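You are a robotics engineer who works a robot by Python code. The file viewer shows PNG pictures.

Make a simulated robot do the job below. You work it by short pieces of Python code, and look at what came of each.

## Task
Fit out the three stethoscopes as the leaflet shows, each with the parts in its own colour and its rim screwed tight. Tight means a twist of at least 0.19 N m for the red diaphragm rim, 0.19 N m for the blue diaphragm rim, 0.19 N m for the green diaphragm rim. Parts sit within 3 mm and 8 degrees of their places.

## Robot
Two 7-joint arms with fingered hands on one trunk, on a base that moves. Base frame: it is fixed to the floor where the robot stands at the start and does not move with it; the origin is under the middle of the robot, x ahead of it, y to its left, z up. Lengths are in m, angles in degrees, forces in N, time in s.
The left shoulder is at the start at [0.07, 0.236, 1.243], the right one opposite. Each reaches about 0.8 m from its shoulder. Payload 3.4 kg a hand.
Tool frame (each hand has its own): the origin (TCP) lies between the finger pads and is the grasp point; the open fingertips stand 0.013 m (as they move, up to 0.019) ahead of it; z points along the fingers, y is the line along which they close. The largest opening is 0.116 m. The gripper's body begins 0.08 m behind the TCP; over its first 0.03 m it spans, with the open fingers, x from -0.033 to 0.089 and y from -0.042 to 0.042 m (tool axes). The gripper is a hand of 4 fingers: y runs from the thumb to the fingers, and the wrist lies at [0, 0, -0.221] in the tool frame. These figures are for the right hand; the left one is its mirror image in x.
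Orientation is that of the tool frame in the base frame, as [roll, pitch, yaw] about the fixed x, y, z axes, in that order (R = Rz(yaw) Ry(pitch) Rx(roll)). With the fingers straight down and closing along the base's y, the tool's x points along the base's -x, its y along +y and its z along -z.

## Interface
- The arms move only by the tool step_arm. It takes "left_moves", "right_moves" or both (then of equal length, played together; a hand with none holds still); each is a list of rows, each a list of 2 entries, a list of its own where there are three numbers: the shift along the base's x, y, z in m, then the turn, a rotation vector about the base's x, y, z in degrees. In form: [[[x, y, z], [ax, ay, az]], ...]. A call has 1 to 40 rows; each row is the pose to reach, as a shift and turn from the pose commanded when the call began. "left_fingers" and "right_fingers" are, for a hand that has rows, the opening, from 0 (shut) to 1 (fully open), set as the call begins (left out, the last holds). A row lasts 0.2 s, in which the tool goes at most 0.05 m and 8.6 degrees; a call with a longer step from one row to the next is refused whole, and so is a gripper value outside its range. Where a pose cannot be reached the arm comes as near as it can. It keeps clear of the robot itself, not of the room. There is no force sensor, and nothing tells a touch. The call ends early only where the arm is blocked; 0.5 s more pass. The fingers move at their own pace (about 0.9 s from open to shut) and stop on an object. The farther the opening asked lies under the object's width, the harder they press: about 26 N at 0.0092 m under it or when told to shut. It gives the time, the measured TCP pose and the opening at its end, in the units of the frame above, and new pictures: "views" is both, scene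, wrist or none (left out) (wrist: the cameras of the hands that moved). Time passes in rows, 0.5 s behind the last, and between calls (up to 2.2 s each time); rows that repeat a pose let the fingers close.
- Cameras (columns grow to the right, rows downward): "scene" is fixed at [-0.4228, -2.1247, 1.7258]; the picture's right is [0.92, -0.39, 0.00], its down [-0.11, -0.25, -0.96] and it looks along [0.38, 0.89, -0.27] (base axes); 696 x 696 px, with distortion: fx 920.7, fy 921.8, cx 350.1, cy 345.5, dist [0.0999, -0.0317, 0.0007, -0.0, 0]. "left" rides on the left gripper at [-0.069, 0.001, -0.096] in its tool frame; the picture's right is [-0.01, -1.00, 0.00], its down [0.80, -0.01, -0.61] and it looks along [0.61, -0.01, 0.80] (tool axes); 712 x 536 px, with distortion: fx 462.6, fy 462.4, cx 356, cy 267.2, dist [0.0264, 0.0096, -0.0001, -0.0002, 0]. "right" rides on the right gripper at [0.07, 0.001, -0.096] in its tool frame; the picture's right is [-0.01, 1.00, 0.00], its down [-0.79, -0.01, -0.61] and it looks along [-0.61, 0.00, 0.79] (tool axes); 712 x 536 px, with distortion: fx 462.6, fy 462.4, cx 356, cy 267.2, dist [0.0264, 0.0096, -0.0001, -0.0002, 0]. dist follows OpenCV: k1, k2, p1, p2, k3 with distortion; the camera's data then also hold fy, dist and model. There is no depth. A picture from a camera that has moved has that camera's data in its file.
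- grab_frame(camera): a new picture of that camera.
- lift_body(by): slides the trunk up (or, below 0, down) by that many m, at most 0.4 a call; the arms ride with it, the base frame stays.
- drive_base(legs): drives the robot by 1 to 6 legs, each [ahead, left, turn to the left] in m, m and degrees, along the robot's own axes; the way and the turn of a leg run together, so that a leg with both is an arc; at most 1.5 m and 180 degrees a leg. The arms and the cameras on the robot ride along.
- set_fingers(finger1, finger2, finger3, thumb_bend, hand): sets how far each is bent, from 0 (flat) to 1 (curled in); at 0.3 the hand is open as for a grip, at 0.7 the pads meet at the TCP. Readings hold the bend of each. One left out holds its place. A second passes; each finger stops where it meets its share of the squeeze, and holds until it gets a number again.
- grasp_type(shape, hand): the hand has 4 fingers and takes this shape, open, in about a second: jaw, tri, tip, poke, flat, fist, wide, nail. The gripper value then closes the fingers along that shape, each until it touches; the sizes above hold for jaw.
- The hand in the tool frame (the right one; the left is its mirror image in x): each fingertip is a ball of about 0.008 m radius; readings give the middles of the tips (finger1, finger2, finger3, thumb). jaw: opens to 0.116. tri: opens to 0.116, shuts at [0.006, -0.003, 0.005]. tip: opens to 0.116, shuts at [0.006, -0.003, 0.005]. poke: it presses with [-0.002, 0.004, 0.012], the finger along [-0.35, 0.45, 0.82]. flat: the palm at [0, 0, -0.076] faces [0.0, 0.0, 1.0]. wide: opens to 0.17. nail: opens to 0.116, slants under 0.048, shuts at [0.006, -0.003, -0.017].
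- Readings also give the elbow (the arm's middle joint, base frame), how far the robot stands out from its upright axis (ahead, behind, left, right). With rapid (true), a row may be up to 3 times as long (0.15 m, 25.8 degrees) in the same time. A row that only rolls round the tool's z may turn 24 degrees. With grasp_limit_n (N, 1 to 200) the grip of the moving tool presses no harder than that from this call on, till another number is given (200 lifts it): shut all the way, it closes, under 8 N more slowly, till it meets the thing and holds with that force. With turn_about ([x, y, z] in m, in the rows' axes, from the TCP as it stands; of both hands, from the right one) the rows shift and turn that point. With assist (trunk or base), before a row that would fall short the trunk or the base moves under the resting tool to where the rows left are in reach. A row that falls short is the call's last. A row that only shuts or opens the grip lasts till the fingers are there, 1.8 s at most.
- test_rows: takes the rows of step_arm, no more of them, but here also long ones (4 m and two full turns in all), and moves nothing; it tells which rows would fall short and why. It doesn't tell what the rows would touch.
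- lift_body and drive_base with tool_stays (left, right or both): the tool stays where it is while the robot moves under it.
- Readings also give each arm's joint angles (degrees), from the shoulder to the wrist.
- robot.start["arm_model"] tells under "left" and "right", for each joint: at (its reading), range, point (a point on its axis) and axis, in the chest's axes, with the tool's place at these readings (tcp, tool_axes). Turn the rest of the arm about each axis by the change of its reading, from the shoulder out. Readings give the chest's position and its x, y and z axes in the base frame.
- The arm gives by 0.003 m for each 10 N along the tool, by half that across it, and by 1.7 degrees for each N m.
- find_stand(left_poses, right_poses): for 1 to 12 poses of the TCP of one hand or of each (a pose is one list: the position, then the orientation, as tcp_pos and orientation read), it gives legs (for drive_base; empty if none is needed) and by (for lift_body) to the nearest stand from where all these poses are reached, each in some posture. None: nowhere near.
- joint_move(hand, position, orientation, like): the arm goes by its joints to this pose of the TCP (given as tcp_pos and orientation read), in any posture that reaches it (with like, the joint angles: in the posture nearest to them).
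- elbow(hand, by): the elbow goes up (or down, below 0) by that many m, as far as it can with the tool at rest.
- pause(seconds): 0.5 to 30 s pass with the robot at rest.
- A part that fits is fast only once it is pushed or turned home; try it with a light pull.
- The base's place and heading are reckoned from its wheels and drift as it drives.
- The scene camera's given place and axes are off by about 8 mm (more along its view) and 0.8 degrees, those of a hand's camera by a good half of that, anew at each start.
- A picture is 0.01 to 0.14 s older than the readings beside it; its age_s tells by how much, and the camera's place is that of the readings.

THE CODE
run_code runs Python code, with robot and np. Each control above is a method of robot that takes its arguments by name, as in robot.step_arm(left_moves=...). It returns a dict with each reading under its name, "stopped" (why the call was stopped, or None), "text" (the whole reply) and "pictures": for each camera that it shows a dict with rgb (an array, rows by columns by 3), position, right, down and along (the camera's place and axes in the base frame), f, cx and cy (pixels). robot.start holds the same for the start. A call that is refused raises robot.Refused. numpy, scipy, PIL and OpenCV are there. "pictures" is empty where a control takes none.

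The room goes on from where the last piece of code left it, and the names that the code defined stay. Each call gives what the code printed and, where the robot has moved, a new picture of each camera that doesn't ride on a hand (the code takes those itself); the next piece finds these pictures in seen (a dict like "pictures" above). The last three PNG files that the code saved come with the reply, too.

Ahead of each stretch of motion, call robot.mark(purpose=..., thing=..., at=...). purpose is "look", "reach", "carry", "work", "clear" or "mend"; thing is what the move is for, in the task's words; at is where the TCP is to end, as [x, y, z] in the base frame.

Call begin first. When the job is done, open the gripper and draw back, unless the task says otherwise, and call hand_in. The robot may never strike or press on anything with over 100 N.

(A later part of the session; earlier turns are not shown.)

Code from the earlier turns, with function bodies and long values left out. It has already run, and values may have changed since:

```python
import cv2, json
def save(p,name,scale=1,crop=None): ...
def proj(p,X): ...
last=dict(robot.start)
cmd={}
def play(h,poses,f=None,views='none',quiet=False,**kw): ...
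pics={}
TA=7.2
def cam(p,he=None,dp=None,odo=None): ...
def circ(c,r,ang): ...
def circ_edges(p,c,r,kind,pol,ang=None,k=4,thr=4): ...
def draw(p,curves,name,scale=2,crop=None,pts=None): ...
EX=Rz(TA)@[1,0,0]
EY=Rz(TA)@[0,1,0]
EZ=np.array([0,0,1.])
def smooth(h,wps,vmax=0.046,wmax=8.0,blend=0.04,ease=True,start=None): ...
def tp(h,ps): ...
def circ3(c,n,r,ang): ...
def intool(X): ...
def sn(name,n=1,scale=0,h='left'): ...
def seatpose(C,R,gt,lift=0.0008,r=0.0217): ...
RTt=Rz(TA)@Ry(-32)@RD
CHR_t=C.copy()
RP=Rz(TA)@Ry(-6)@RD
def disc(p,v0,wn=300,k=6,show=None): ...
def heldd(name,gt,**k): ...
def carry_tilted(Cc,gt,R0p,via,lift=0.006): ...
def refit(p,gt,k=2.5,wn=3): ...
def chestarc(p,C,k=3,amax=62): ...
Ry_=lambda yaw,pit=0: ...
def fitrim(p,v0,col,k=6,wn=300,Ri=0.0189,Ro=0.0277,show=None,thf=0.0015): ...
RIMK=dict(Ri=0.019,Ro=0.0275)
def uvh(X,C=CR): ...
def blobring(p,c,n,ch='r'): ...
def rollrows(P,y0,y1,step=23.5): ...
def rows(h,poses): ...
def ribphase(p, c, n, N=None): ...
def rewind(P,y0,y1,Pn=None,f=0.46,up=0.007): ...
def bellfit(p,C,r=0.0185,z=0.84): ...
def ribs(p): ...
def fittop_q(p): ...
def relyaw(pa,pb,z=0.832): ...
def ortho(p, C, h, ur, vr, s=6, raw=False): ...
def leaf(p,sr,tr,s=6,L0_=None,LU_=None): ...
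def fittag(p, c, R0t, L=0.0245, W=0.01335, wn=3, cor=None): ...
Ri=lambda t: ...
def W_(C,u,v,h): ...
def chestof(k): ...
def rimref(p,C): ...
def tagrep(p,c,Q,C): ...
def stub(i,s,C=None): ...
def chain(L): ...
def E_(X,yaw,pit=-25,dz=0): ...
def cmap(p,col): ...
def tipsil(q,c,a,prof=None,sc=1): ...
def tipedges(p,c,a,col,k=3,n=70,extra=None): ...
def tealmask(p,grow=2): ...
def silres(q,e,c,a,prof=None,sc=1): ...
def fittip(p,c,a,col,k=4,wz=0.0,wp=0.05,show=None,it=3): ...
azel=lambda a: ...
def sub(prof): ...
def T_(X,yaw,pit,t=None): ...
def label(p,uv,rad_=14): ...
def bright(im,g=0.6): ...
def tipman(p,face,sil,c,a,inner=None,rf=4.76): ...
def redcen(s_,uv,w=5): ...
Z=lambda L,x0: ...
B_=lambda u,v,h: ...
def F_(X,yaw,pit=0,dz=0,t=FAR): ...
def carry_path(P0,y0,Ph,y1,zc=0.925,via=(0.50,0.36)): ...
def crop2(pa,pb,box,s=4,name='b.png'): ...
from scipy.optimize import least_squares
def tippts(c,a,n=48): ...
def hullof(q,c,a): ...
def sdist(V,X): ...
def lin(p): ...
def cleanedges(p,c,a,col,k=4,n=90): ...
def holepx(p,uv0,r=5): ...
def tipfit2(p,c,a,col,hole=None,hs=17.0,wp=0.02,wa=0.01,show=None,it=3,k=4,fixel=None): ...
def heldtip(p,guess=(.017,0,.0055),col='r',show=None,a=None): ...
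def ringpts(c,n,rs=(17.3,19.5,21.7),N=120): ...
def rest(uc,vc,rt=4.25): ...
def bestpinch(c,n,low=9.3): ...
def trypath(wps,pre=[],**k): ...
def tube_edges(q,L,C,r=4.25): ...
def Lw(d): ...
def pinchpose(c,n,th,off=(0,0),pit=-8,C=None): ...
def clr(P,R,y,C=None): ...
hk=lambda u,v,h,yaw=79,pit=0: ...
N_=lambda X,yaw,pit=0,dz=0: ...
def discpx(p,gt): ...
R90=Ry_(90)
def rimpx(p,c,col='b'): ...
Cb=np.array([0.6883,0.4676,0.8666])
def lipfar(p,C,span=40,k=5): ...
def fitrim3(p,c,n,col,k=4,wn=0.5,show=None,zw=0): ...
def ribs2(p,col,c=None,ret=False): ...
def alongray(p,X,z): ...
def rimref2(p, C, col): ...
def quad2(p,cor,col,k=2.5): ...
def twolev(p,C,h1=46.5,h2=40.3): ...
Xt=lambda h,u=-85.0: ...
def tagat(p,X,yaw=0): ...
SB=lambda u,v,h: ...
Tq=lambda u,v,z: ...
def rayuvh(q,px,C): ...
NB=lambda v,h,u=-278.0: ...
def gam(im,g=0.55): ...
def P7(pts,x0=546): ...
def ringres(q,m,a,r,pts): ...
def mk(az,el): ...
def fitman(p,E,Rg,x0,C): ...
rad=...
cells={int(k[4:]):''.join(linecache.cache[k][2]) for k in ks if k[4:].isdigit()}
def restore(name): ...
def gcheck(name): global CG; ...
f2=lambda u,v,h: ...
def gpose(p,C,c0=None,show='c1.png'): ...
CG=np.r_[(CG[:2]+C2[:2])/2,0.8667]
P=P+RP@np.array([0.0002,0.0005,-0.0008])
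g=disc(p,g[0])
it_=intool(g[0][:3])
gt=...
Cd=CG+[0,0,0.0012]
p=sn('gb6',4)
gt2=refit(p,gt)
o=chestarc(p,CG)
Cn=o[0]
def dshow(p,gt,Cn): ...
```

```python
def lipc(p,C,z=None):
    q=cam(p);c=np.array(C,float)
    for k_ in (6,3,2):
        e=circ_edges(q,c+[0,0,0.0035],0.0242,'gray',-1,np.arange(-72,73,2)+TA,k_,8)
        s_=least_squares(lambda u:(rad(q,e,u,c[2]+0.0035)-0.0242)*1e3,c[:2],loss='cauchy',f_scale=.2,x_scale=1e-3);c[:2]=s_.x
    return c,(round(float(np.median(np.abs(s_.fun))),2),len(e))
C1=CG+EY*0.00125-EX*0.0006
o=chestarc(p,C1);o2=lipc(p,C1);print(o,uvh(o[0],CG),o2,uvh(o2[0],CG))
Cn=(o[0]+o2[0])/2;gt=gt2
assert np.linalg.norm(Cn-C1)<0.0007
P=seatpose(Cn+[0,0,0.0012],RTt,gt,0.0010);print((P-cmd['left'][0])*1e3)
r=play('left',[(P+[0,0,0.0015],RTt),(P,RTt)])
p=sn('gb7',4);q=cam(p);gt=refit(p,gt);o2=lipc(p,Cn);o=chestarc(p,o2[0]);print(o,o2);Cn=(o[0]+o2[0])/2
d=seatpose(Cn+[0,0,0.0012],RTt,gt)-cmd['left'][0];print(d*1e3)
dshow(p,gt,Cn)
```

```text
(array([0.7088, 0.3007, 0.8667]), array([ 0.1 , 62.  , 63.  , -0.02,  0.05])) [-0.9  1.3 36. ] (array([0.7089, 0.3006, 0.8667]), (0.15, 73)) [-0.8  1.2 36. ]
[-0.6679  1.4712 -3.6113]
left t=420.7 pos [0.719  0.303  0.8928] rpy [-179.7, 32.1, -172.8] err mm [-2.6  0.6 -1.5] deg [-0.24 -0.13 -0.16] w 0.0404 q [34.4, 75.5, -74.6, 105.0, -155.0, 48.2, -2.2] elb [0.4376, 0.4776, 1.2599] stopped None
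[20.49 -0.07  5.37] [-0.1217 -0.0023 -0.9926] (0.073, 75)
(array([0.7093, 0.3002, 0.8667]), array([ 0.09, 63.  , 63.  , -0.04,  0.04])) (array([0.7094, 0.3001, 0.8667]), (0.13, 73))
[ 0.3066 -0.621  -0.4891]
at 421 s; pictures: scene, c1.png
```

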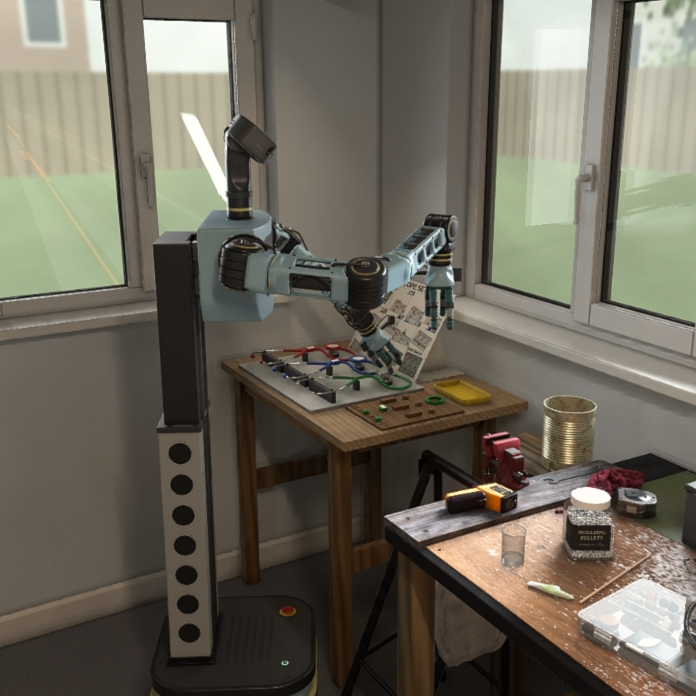

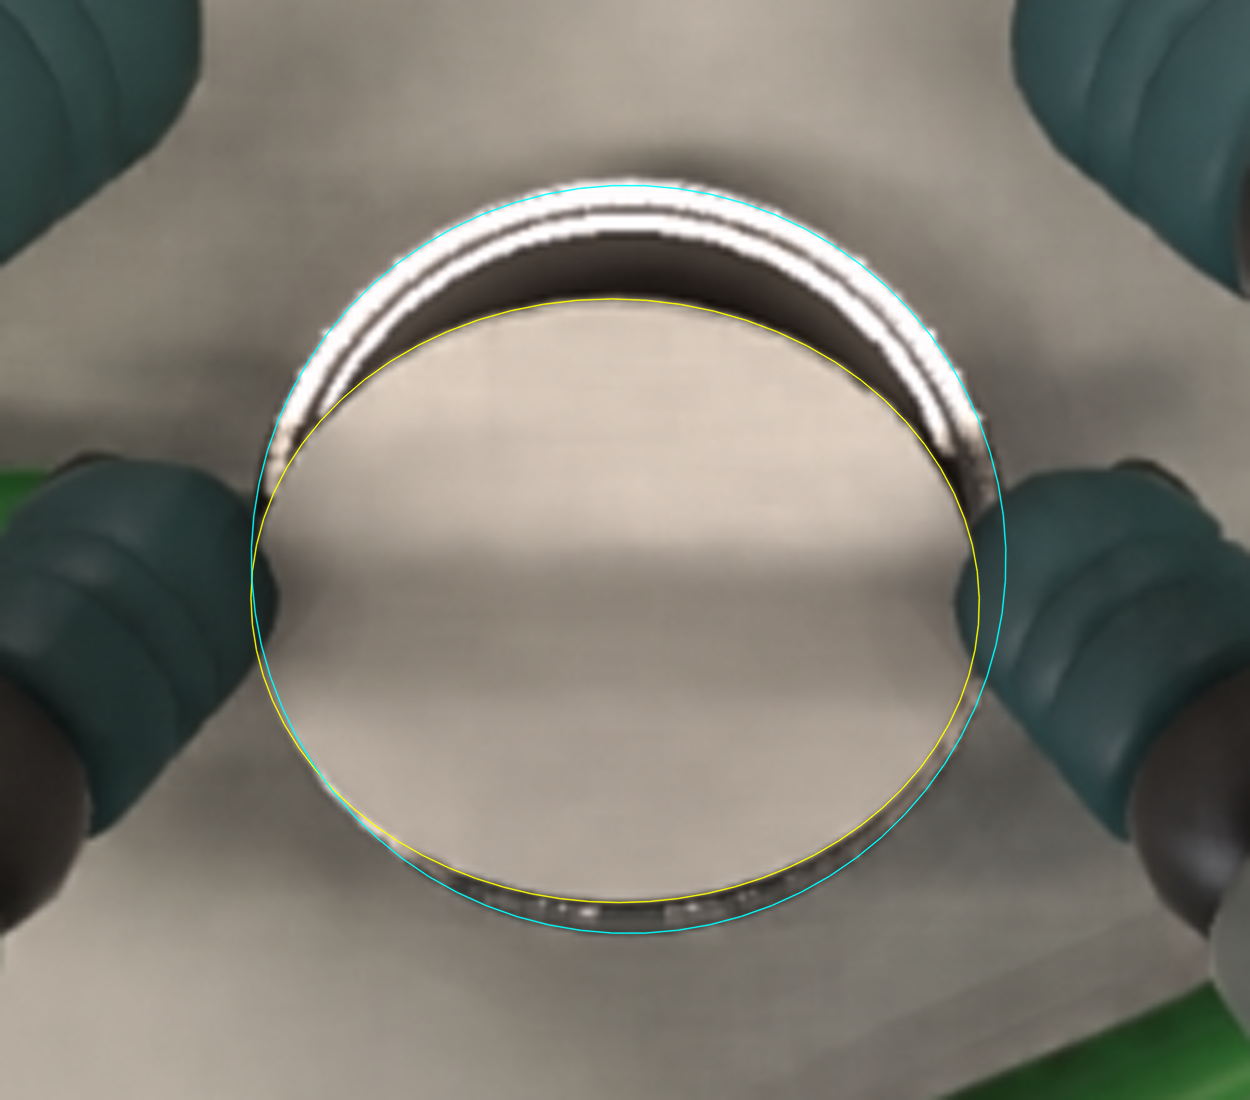

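```python
P=P+np.array([0.0006,-0.0007,-0.0003])
r=play('left',[(P,RTt),(P,RTt)])
p=sn('gb8',4);q=cam(p);gt=refit(p,gt);o2=lipc(p,Cn);o=chestarc(p,o2[0]);print(o,o2);Cn=(o[0]+o2[0])/2
d=seatpose(Cn+[0,0,0.0012],RTt,gt)-cmd['left'][0];print(d*1e3)
dshow(p,gt,Cn)
if abs(d@EY)<0.0005 and -0.0007<d@EX<0.0003:
    robot.mark(purpose='clear',thing='diaphragm for the green stethoscope',at=P.round(4).tolist())
    r=play('left',[(P,RTt)],f=0.47)
    p=sn('gb9',4);save(p,'c2.png',5,(220,180,470,400))
```

```text
left t=421.4 pos [0.7191 0.3029 0.8928] rpy [-179.7, 32.1, -172.8] err mm [-3.1  1.2 -1.2] deg [-0.24 -0.13 -0.16] w 0.0405 q [34.4, 75.5, -74.6, 104.9, -155.0, 48.2, -2.2] elb [0.4376, 0.4776, 1.2599] stopped None
[20.5   0.41  4.9 ] [-0.1233 -0.006  -0.9924] (0.071, 75)
(array([0.7098, 0.2998, 0.8667]), array([ 0.09, 63.  , 63.  , -0.03,  0.05])) (array([0.7099, 0.2996, 0.8667]), (0.13, 73))
[ 0.4974 -0.8434 -0.6064]
at 421 s; pictures: scene, c1.png
```

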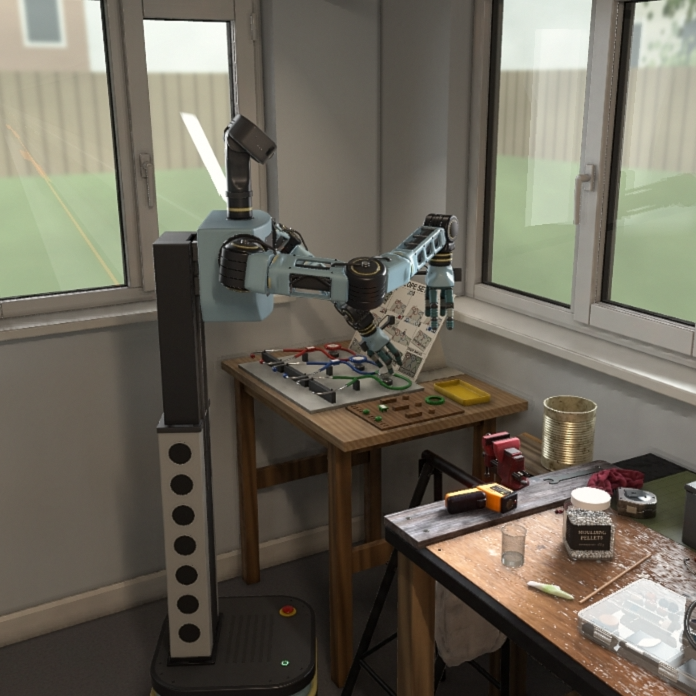

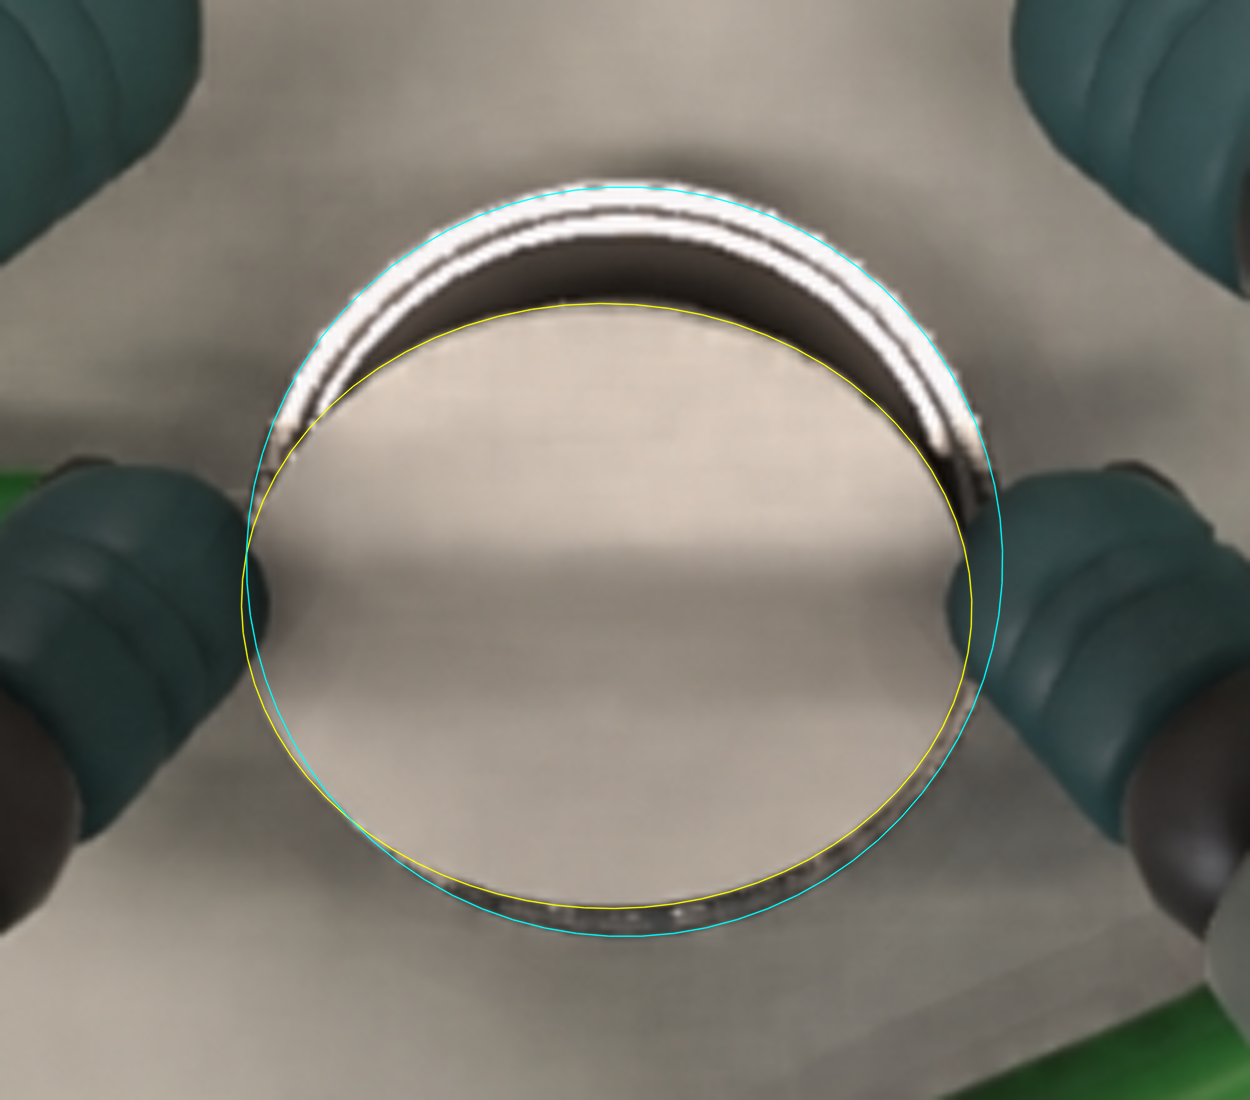

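```python
def edgeinfo(p,gt,Cn):
    P_,R_=p['cmd'];n=R_@gt[1];n=n/np.linalg.norm(n);X=P_+R_@gt[0]
    a_=np.cross(EY,n);a_/=np.linalg.norm(a_);b_=np.cross(n,a_)
    o=[]
    for ph in (-60,-45,-30,-15,0,15,30,45,60):
        Q=X-n*0.00045+0.0218*(-a_*np.cos(np.radians(ph))+b_*np.sin(np.radians(ph)));L=uvh(Q,Cn);o.append((ph,round(float(np.hypot(L[0],L[1])),1),float(L[2])))
    return o
print(edgeinfo(p,gt,Cn))
q=cam(p)
for z in (0.8657,0.8667,0.8677,0.8687):
    c=Cn.copy();c[2]=z
    e=circ_edges(q,Cn+[0,0,0.0035],0.0242,'gray',-1,np.r_[np.arange(-72,73,2)]+TA,3,8)
    e2=circ_edges(q,Cn+[0,0,0.0035],0.0242,'gray',1,np.r_[np.arange(160,215,2)]+TA,2,2)
    E=np.vstack([e,e2]);s_=least_squares(lambda u:(rad(q,E,u,z+0.0035)-0.0242)*1e3,c[:2],loss='soft_l1',f_scale=.2,x_scale=1e-3);print(z,len(e2),np.median(s_.fun[:len(e)]).round(2),np.median(s_.fun[len(e):]).round(2))
pp=pics['l6'];gtb=refit(pp,(np.array([0.0196,0,0.0051]),gt[1]));cb_=chestarc(pp,Cb)[0];print(edgeinfo(pp,gtb,cb_))
save(np.hstack([gam(cv2.resize(pics[k]['rgb'][290:385,260:430],None,fx=4,fy=4,interpolation=cv2.INTER_CUBIC),0.7) for k in ['l6','gb8']]),'a.png')
```

```text
[(-60, 21.6, 43.1), (-45, 21.7, 41.3), (-30, 21.6, 39.8), (-15, 21.7, 38.9), (0, 21.9, 38.7), (15, 22.2, 39.0), (30, 22.6, 39.9), (45, 22.9, 41.4), (60, 23.2, 43.4)]
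0.8657 28 0.05 0.23
0.8667 28 -0.06 0.0
0.8677 28 -0.19 -0.2
0.8687 28 -0.25 -0.48
[21.08  0.14  5.76] [-0.1853 -0.0068 -0.9827] (0.039, 74)
[(-60, 22.3, 41.8), (-45, 22.2, 40.2), (-30, 22.1, 39.0), (-15, 22.0, 38.2), (0, 21.9, 38.0), (15, 21.9, 38.3), (30, 22.0, 39.1), (45, 22.1, 40.4), (60, 22.2, 42.1)]
at 421 s; pictures: a.png
```

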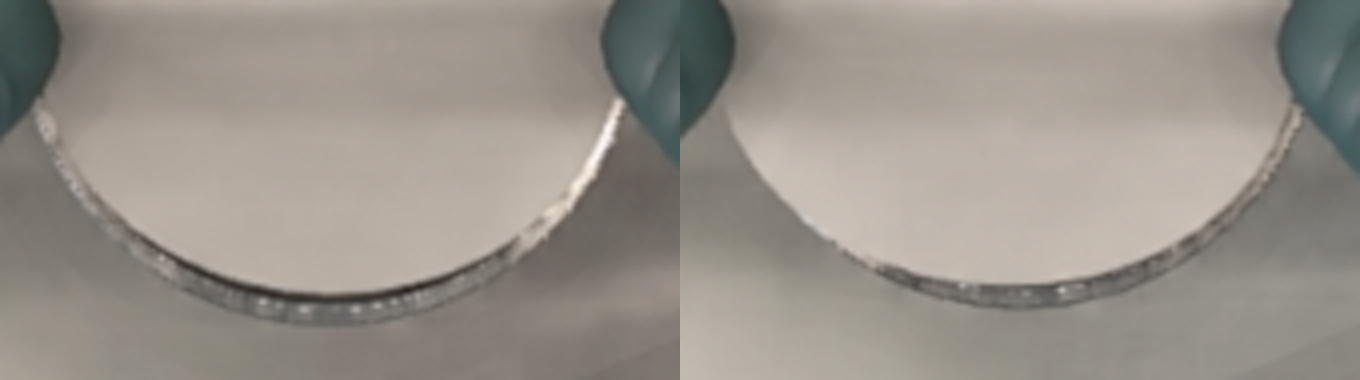

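```python
P=P+np.array([0.0008,-0.0007,-0.0001])
r=play('left',[(P,RTt),(P,RTt)])
p=sn('gb8',4);q=cam(p);gt=refit(p,gt);o2=lipc(p,Cn);o=chestarc(p,o2[0]);print(o,o2);Cn=(o[0]+o2[0])/2
d=seatpose(Cn+[0,0,0.0012],RTt,gt)-cmd['left'][0];print(d*1e3);print(edgeinfo(p,gt,Cn))
save(p,'c1.png',5,(220,180,470,400))
```

```text
left t=422.2 pos [0.7196 0.3019 0.8946] rpy [-179.7, 32.1, -172.8] err mm [-3.4  0.9  0.7] deg [-0.24 -0.13 -0.16] w 0.04 q [34.5, 75.3, -74.5, 104.8, -154.9, 48.2, -2.4] elb [0.4376, 0.4776, 1.2599] stopped None
[21.29  0.22  6.15] [-0.1375 -0.0036 -0.9905] (0.047, 66)
(array([0.7096, 0.2995, 0.8667]), array([ 0.08, 63.  , 63.  , -0.03,  0.02])) (array([0.7097, 0.2994, 0.8667]), (0.15, 73))
[-0.3826 -0.1587  0.6865]
[(-60, 21.8, 41.8), (-45, 21.6, 39.9), (-30, 21.3, 38.5), (-15, 21.1, 37.6), (0, 21.1, 37.4), (15, 21.2, 37.7), (30, 21.5, 38.6), (45, 21.8, 40.0), (60, 22.1, 41.9)]
at 422 s; pictures: scene, c1.png
```

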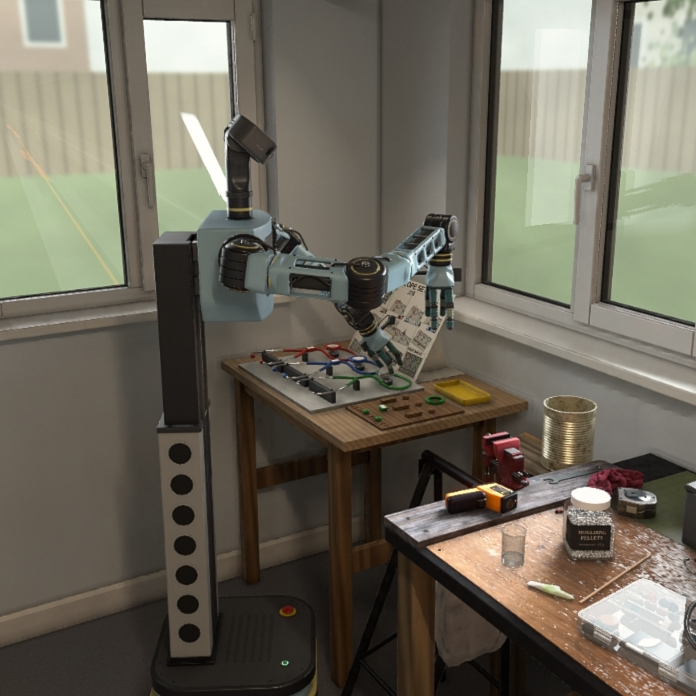

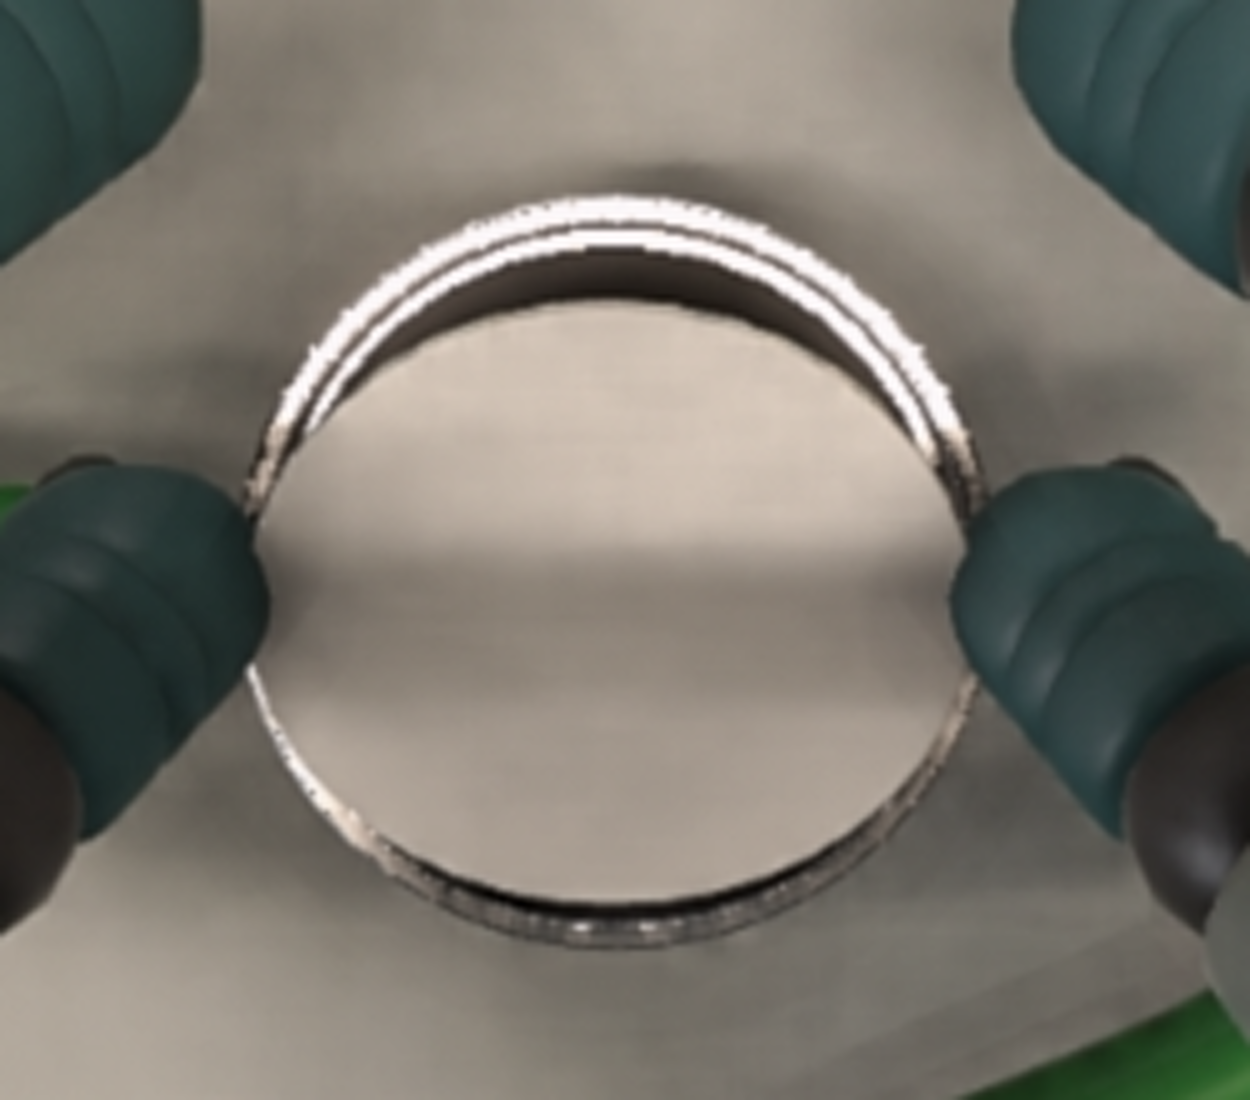

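```python
robot.mark(purpose='clear',thing='diaphragm for the green stethoscope',at=P.round(4).tolist())
r=play('left',[(P,RTt)],f=0.47)
p=sn('gb9',4);save(p,'c2.png',5,(220,180,470,400))
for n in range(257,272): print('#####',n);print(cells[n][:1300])
```

```text
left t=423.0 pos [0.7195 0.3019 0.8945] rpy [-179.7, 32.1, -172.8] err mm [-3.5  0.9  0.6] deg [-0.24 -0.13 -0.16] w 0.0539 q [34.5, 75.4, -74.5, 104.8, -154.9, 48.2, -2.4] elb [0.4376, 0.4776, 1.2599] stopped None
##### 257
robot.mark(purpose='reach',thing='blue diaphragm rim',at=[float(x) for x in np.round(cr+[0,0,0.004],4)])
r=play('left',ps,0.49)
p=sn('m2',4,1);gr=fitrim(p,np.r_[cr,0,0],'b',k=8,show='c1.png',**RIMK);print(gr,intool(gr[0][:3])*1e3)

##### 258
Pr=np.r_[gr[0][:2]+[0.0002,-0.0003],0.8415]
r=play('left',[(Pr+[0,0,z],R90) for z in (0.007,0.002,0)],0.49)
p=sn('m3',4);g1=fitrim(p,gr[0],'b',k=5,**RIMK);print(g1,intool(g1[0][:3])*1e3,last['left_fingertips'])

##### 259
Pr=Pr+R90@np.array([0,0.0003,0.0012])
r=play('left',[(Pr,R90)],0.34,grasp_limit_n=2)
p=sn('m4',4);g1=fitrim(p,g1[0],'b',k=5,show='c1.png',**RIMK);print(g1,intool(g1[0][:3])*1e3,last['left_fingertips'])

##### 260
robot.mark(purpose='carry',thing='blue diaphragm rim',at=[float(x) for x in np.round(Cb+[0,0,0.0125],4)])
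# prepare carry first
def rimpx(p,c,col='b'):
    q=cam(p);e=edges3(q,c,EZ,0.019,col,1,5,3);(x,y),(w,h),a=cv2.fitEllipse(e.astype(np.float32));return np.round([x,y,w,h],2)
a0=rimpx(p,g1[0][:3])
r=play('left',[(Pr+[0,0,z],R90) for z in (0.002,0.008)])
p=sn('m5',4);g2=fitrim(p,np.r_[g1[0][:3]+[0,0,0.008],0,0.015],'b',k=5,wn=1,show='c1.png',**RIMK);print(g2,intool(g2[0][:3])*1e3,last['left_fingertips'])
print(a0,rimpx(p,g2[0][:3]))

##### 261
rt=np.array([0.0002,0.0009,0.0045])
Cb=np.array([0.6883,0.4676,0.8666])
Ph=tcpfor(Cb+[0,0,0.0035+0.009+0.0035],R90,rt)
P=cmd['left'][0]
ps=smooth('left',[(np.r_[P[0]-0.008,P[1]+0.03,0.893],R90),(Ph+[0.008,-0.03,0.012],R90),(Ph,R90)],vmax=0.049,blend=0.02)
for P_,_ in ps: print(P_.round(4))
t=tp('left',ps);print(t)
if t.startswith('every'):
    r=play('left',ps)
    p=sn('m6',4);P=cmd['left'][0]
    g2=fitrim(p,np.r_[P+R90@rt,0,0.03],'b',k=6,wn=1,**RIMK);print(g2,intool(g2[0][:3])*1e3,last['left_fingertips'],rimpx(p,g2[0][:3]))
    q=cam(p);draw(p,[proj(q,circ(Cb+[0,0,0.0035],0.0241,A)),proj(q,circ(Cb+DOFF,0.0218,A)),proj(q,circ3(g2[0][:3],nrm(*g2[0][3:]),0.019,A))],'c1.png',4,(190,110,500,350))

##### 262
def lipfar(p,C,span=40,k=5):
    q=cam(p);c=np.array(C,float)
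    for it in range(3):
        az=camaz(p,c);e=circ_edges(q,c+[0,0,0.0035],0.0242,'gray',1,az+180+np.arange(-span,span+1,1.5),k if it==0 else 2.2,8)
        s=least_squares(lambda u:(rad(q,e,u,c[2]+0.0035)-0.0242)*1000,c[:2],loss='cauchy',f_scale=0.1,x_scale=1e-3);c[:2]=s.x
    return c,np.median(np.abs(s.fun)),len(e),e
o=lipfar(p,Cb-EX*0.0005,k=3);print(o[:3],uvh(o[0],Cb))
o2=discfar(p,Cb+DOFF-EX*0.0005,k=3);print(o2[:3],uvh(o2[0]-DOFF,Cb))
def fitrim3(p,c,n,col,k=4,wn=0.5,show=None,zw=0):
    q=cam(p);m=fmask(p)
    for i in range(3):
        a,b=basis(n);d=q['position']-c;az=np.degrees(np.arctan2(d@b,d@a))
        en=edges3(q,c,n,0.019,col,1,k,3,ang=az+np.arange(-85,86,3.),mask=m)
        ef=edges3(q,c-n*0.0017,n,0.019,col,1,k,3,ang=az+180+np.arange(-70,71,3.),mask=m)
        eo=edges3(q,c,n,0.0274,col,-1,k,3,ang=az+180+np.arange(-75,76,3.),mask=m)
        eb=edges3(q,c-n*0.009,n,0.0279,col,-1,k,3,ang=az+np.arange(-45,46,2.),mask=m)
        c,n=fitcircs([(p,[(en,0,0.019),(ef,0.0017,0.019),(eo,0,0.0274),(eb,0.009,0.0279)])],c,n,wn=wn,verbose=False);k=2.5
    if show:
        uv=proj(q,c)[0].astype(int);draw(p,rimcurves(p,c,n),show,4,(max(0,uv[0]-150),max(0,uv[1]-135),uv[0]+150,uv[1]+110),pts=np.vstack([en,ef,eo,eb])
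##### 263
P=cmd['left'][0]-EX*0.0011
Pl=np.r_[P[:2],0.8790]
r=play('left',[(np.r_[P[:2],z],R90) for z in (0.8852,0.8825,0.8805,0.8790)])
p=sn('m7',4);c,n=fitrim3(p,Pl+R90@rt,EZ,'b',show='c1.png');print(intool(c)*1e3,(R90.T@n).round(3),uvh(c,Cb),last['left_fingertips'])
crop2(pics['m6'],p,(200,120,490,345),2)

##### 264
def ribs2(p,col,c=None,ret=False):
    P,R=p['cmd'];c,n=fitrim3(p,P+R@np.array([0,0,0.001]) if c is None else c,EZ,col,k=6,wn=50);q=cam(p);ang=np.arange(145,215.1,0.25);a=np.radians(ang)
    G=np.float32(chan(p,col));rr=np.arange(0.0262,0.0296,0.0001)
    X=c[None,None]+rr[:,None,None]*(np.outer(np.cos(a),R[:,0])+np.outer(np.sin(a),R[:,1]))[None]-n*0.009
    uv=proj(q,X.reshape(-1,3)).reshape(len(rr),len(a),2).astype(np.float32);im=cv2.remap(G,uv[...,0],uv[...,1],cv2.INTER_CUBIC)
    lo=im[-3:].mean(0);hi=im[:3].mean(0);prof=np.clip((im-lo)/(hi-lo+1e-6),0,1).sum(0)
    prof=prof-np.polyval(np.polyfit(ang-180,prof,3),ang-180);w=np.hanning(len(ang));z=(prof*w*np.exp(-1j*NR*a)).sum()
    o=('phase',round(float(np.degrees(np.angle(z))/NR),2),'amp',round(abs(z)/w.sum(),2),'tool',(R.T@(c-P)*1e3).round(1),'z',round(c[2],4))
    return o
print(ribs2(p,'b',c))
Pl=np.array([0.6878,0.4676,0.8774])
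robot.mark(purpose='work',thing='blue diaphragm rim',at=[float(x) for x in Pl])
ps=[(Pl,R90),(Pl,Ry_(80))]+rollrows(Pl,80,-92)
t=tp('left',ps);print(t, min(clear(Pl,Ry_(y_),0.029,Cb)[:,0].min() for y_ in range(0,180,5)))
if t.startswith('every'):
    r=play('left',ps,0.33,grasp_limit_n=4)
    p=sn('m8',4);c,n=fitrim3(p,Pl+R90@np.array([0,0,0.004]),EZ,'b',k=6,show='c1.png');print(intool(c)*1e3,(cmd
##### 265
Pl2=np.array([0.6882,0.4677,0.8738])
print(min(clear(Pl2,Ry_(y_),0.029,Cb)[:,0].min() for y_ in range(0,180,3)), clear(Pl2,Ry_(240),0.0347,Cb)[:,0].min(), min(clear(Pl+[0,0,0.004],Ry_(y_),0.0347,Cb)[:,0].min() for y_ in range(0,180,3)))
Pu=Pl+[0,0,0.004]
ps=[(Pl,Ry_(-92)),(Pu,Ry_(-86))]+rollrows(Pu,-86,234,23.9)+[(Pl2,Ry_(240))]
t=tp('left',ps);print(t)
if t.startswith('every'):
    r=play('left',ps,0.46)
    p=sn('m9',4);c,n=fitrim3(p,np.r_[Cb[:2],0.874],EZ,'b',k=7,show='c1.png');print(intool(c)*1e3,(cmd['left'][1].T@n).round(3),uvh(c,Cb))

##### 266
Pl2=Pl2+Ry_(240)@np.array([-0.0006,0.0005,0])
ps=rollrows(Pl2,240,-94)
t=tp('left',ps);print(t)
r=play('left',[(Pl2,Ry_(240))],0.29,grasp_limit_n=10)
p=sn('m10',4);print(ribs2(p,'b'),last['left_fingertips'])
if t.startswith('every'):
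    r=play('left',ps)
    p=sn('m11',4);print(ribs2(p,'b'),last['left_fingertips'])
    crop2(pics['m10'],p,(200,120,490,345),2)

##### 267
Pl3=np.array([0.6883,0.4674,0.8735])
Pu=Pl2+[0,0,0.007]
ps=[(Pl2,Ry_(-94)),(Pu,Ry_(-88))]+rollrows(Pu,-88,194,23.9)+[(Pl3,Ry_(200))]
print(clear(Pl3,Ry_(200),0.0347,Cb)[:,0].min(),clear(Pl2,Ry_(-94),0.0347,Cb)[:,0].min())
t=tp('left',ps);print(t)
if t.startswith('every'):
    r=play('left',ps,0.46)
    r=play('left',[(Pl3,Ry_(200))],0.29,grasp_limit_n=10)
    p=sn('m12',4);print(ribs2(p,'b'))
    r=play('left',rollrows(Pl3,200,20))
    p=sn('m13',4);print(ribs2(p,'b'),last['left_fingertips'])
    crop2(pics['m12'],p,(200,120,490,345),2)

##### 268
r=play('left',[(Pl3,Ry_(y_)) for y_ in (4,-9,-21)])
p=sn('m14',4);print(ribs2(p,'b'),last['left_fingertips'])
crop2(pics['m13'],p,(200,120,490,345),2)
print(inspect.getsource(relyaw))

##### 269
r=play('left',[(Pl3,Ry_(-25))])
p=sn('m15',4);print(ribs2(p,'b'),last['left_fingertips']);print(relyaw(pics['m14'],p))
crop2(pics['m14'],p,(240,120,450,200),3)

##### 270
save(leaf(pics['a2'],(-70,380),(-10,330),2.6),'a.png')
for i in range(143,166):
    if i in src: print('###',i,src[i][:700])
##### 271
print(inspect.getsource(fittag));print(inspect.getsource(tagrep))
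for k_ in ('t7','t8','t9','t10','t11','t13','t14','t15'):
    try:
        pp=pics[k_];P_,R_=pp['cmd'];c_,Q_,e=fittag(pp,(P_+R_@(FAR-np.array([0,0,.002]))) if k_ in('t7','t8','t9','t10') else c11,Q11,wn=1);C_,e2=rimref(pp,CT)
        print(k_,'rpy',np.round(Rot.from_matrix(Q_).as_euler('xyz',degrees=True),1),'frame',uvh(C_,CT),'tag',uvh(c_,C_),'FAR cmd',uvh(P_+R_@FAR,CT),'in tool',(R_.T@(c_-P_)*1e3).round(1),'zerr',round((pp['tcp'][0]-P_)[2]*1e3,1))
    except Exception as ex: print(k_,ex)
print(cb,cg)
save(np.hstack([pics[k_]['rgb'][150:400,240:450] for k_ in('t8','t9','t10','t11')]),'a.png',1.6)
at 423 s; pictures: scene, c2.png
```

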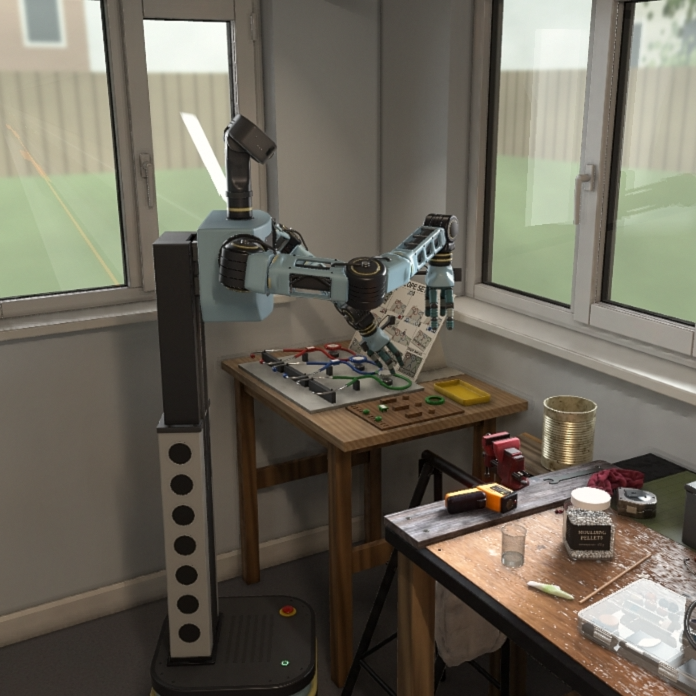

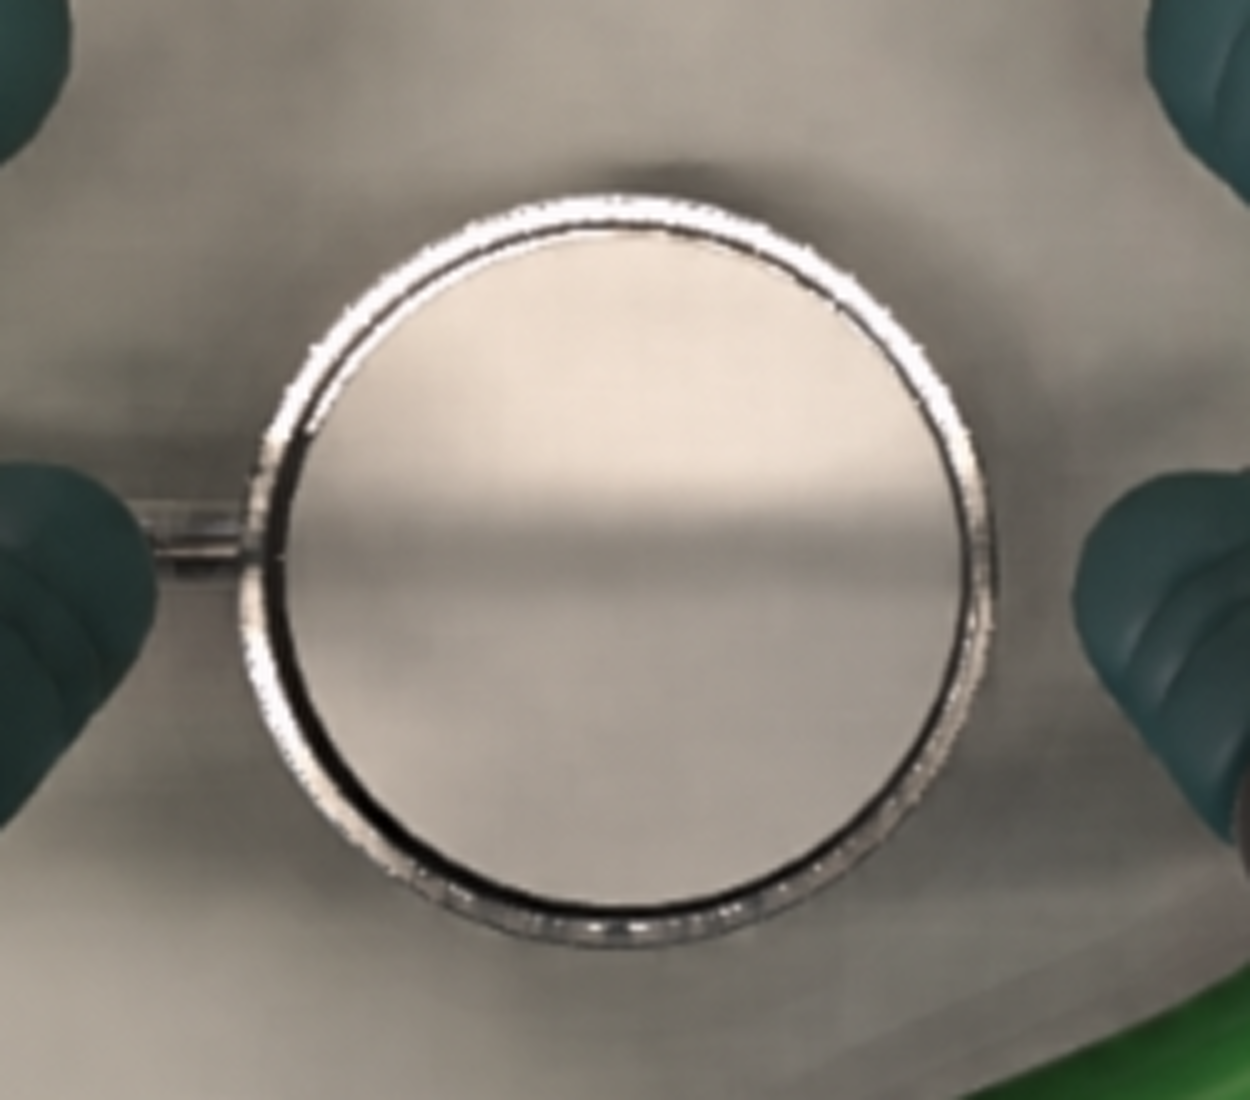

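```python
def seatchk(p,C):
    q=cam(p);c=np.array(C,float)
    for it in range(2):
        e=circ_edges(q,c+[0,0,0.0035],0.0241,'gray',-1,np.r_[np.arange(-70,71,3),np.arange(100,135,3),np.arange(225,260,3)]+TA,3,6)
        s_=least_squares(lambda u:(rad(q,e,u[:2],u[2]+0.0035)-0.02415)*1e3,c,loss='cauchy',f_scale=.2,x_scale=1e-3);c=s_.x
    g=disc(p,np.r_[c+[0,0,0.0017],0,0],k=2.5,wn=1)
    return c,uvh(g[0][:3],c),g[0][3:].round(3),g[1:]
for k_,C_ in (('gb9',Cn),('l7',Cb),('d7',CHR_t)): print(k_,seatchk(pics[k_],C_))
def cropc(p,C,s=4,r=90,g=0.8):
    uv=proj(cam(p),C)[0].astype(int);return gam(cv2.resize(p['rgb'][uv[1]-r:uv[1]+r,uv[0]-r:uv[0]+r],None,fx=s,fy=s,interpolation=cv2.INTER_CUBIC),g)
save(np.hstack([cropc(pics[k_],C_,3) for k_,C_ in (('gb9',Cn),('l7',Cb),('d7',CHR_t))]),'a.png')
save(pics['gb9'],'b.png',12,(350,215,430,300))
cr=np.array([0.773,0.105,0.8372])
gr=fitrim(pics['gb1'],np.r_[cr,0,0],'g',k=10,**RIMK);print(gr)
```

```text
gb9 (array([0.7099, 0.2995, 0.8664]), array([ 0.4, -0.1, 38.9]), array([0.01 , 0.092]), (0.042, 92))
l7 (array([0.688 , 0.4672, 0.8674]), array([-0.6, -0.5, 37.5]), array([ 0.004, -0.026]), (0.021, 92))
d7 (array([0.6685, 0.6341, 0.8661]), array([-0.7,  0.1, 38. ]), array([-0.025,  0.003]), (0.039, 87))
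(array([ 0.7754,  0.1037,  0.8362, -0.    , -0.    ]), array([ 0.069, 81.   , 51.   , -0.023,  0.025]))
at 423 s; pictures: a.png, b.png
```

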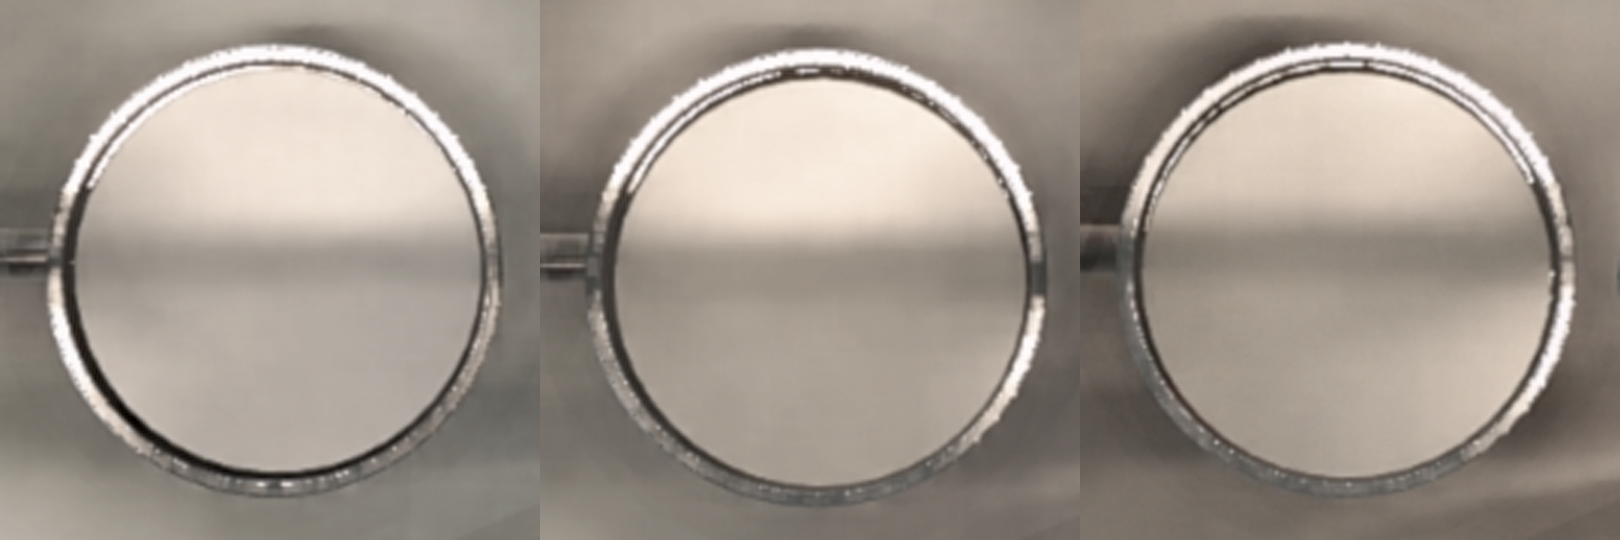

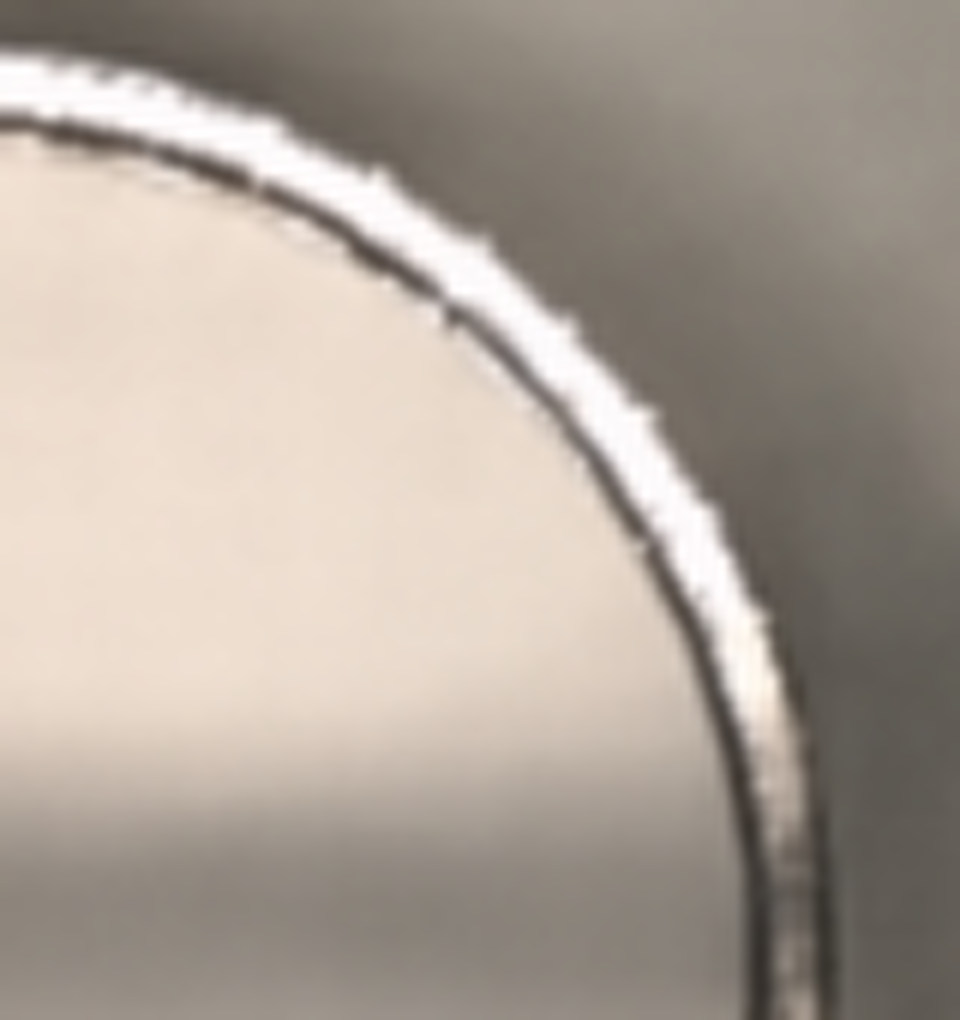

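```python
CG=np.array([0.7097,0.2997,0.8666])
c_,u_,_,_=seatchk(pics['gb9'],Cn);DOFFg=(u_[0]*EX+(u_[1]-0.2)*EY)*1e-3+[0,0,0.0022]
cr=np.r_[gr[0][:2],0.8372]
P=cmd['left'][0]
w=[(P+[0,-0.012,0.028],Ry_(6,-26)),((0.745,0.20,0.915),Ry_(48,-10)),(cr+[-0.005,0.015,0.05],Ry_(87)),(cr+[0,0,0.02],R90)]
ps=smooth('left',w);t=tp('left',ps);print(t,len(ps))
t2=chain(ps+[(cr+[0,0,0.004],R90),(cr+[0,0,0.05],R90),((0.73,0.22,0.90),R90),(CG+[0,0,0.02],R90),(CG+[0,0,0.008],R90),(CG+[0,0,0.008],Ry_(0)),(CG+[0,0,0.008],Ry_(-92))]);print(t2)
if t.startswith('every') and t2.startswith('every'):
    robot.mark(purpose='reach',thing='green diaphragm rim',at=(cr+[0,0,0.004]).round(4).tolist())
    r=play('left',ps,0.49)
    p=sn('gc1',4,1.3);gr=fitrim(p,np.r_[cr,0,0],'g',k=8,show='c1.png',**RIMK);print(gr,intool(gr[0][:3])*1e3)
```

```text
every row is in reach 14
every row is in reach
left t=427.2 pos [0.773  0.1045 0.8579] rpy [179.9, 0.0, -82.9] err mm [-2.4  0.8  0.7] deg [-0.01  0.1  -0.1 ] w 0.0567 q [53.2, 20.8, -60.3, 39.7, -123.2, 72.6, 42.7] elb [0.5208, 0.2484, 1.1863] stopped None
(array([ 0.7736,  0.105 ,  0.8367, -0.0001,  0.0003]), array([ 0.109, 77.   , 51.   , -0.012,  0.015])) [-1.4794  1.6113 20.4733]
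at 427 s; pictures: scene, gc1.png, c1.png
```

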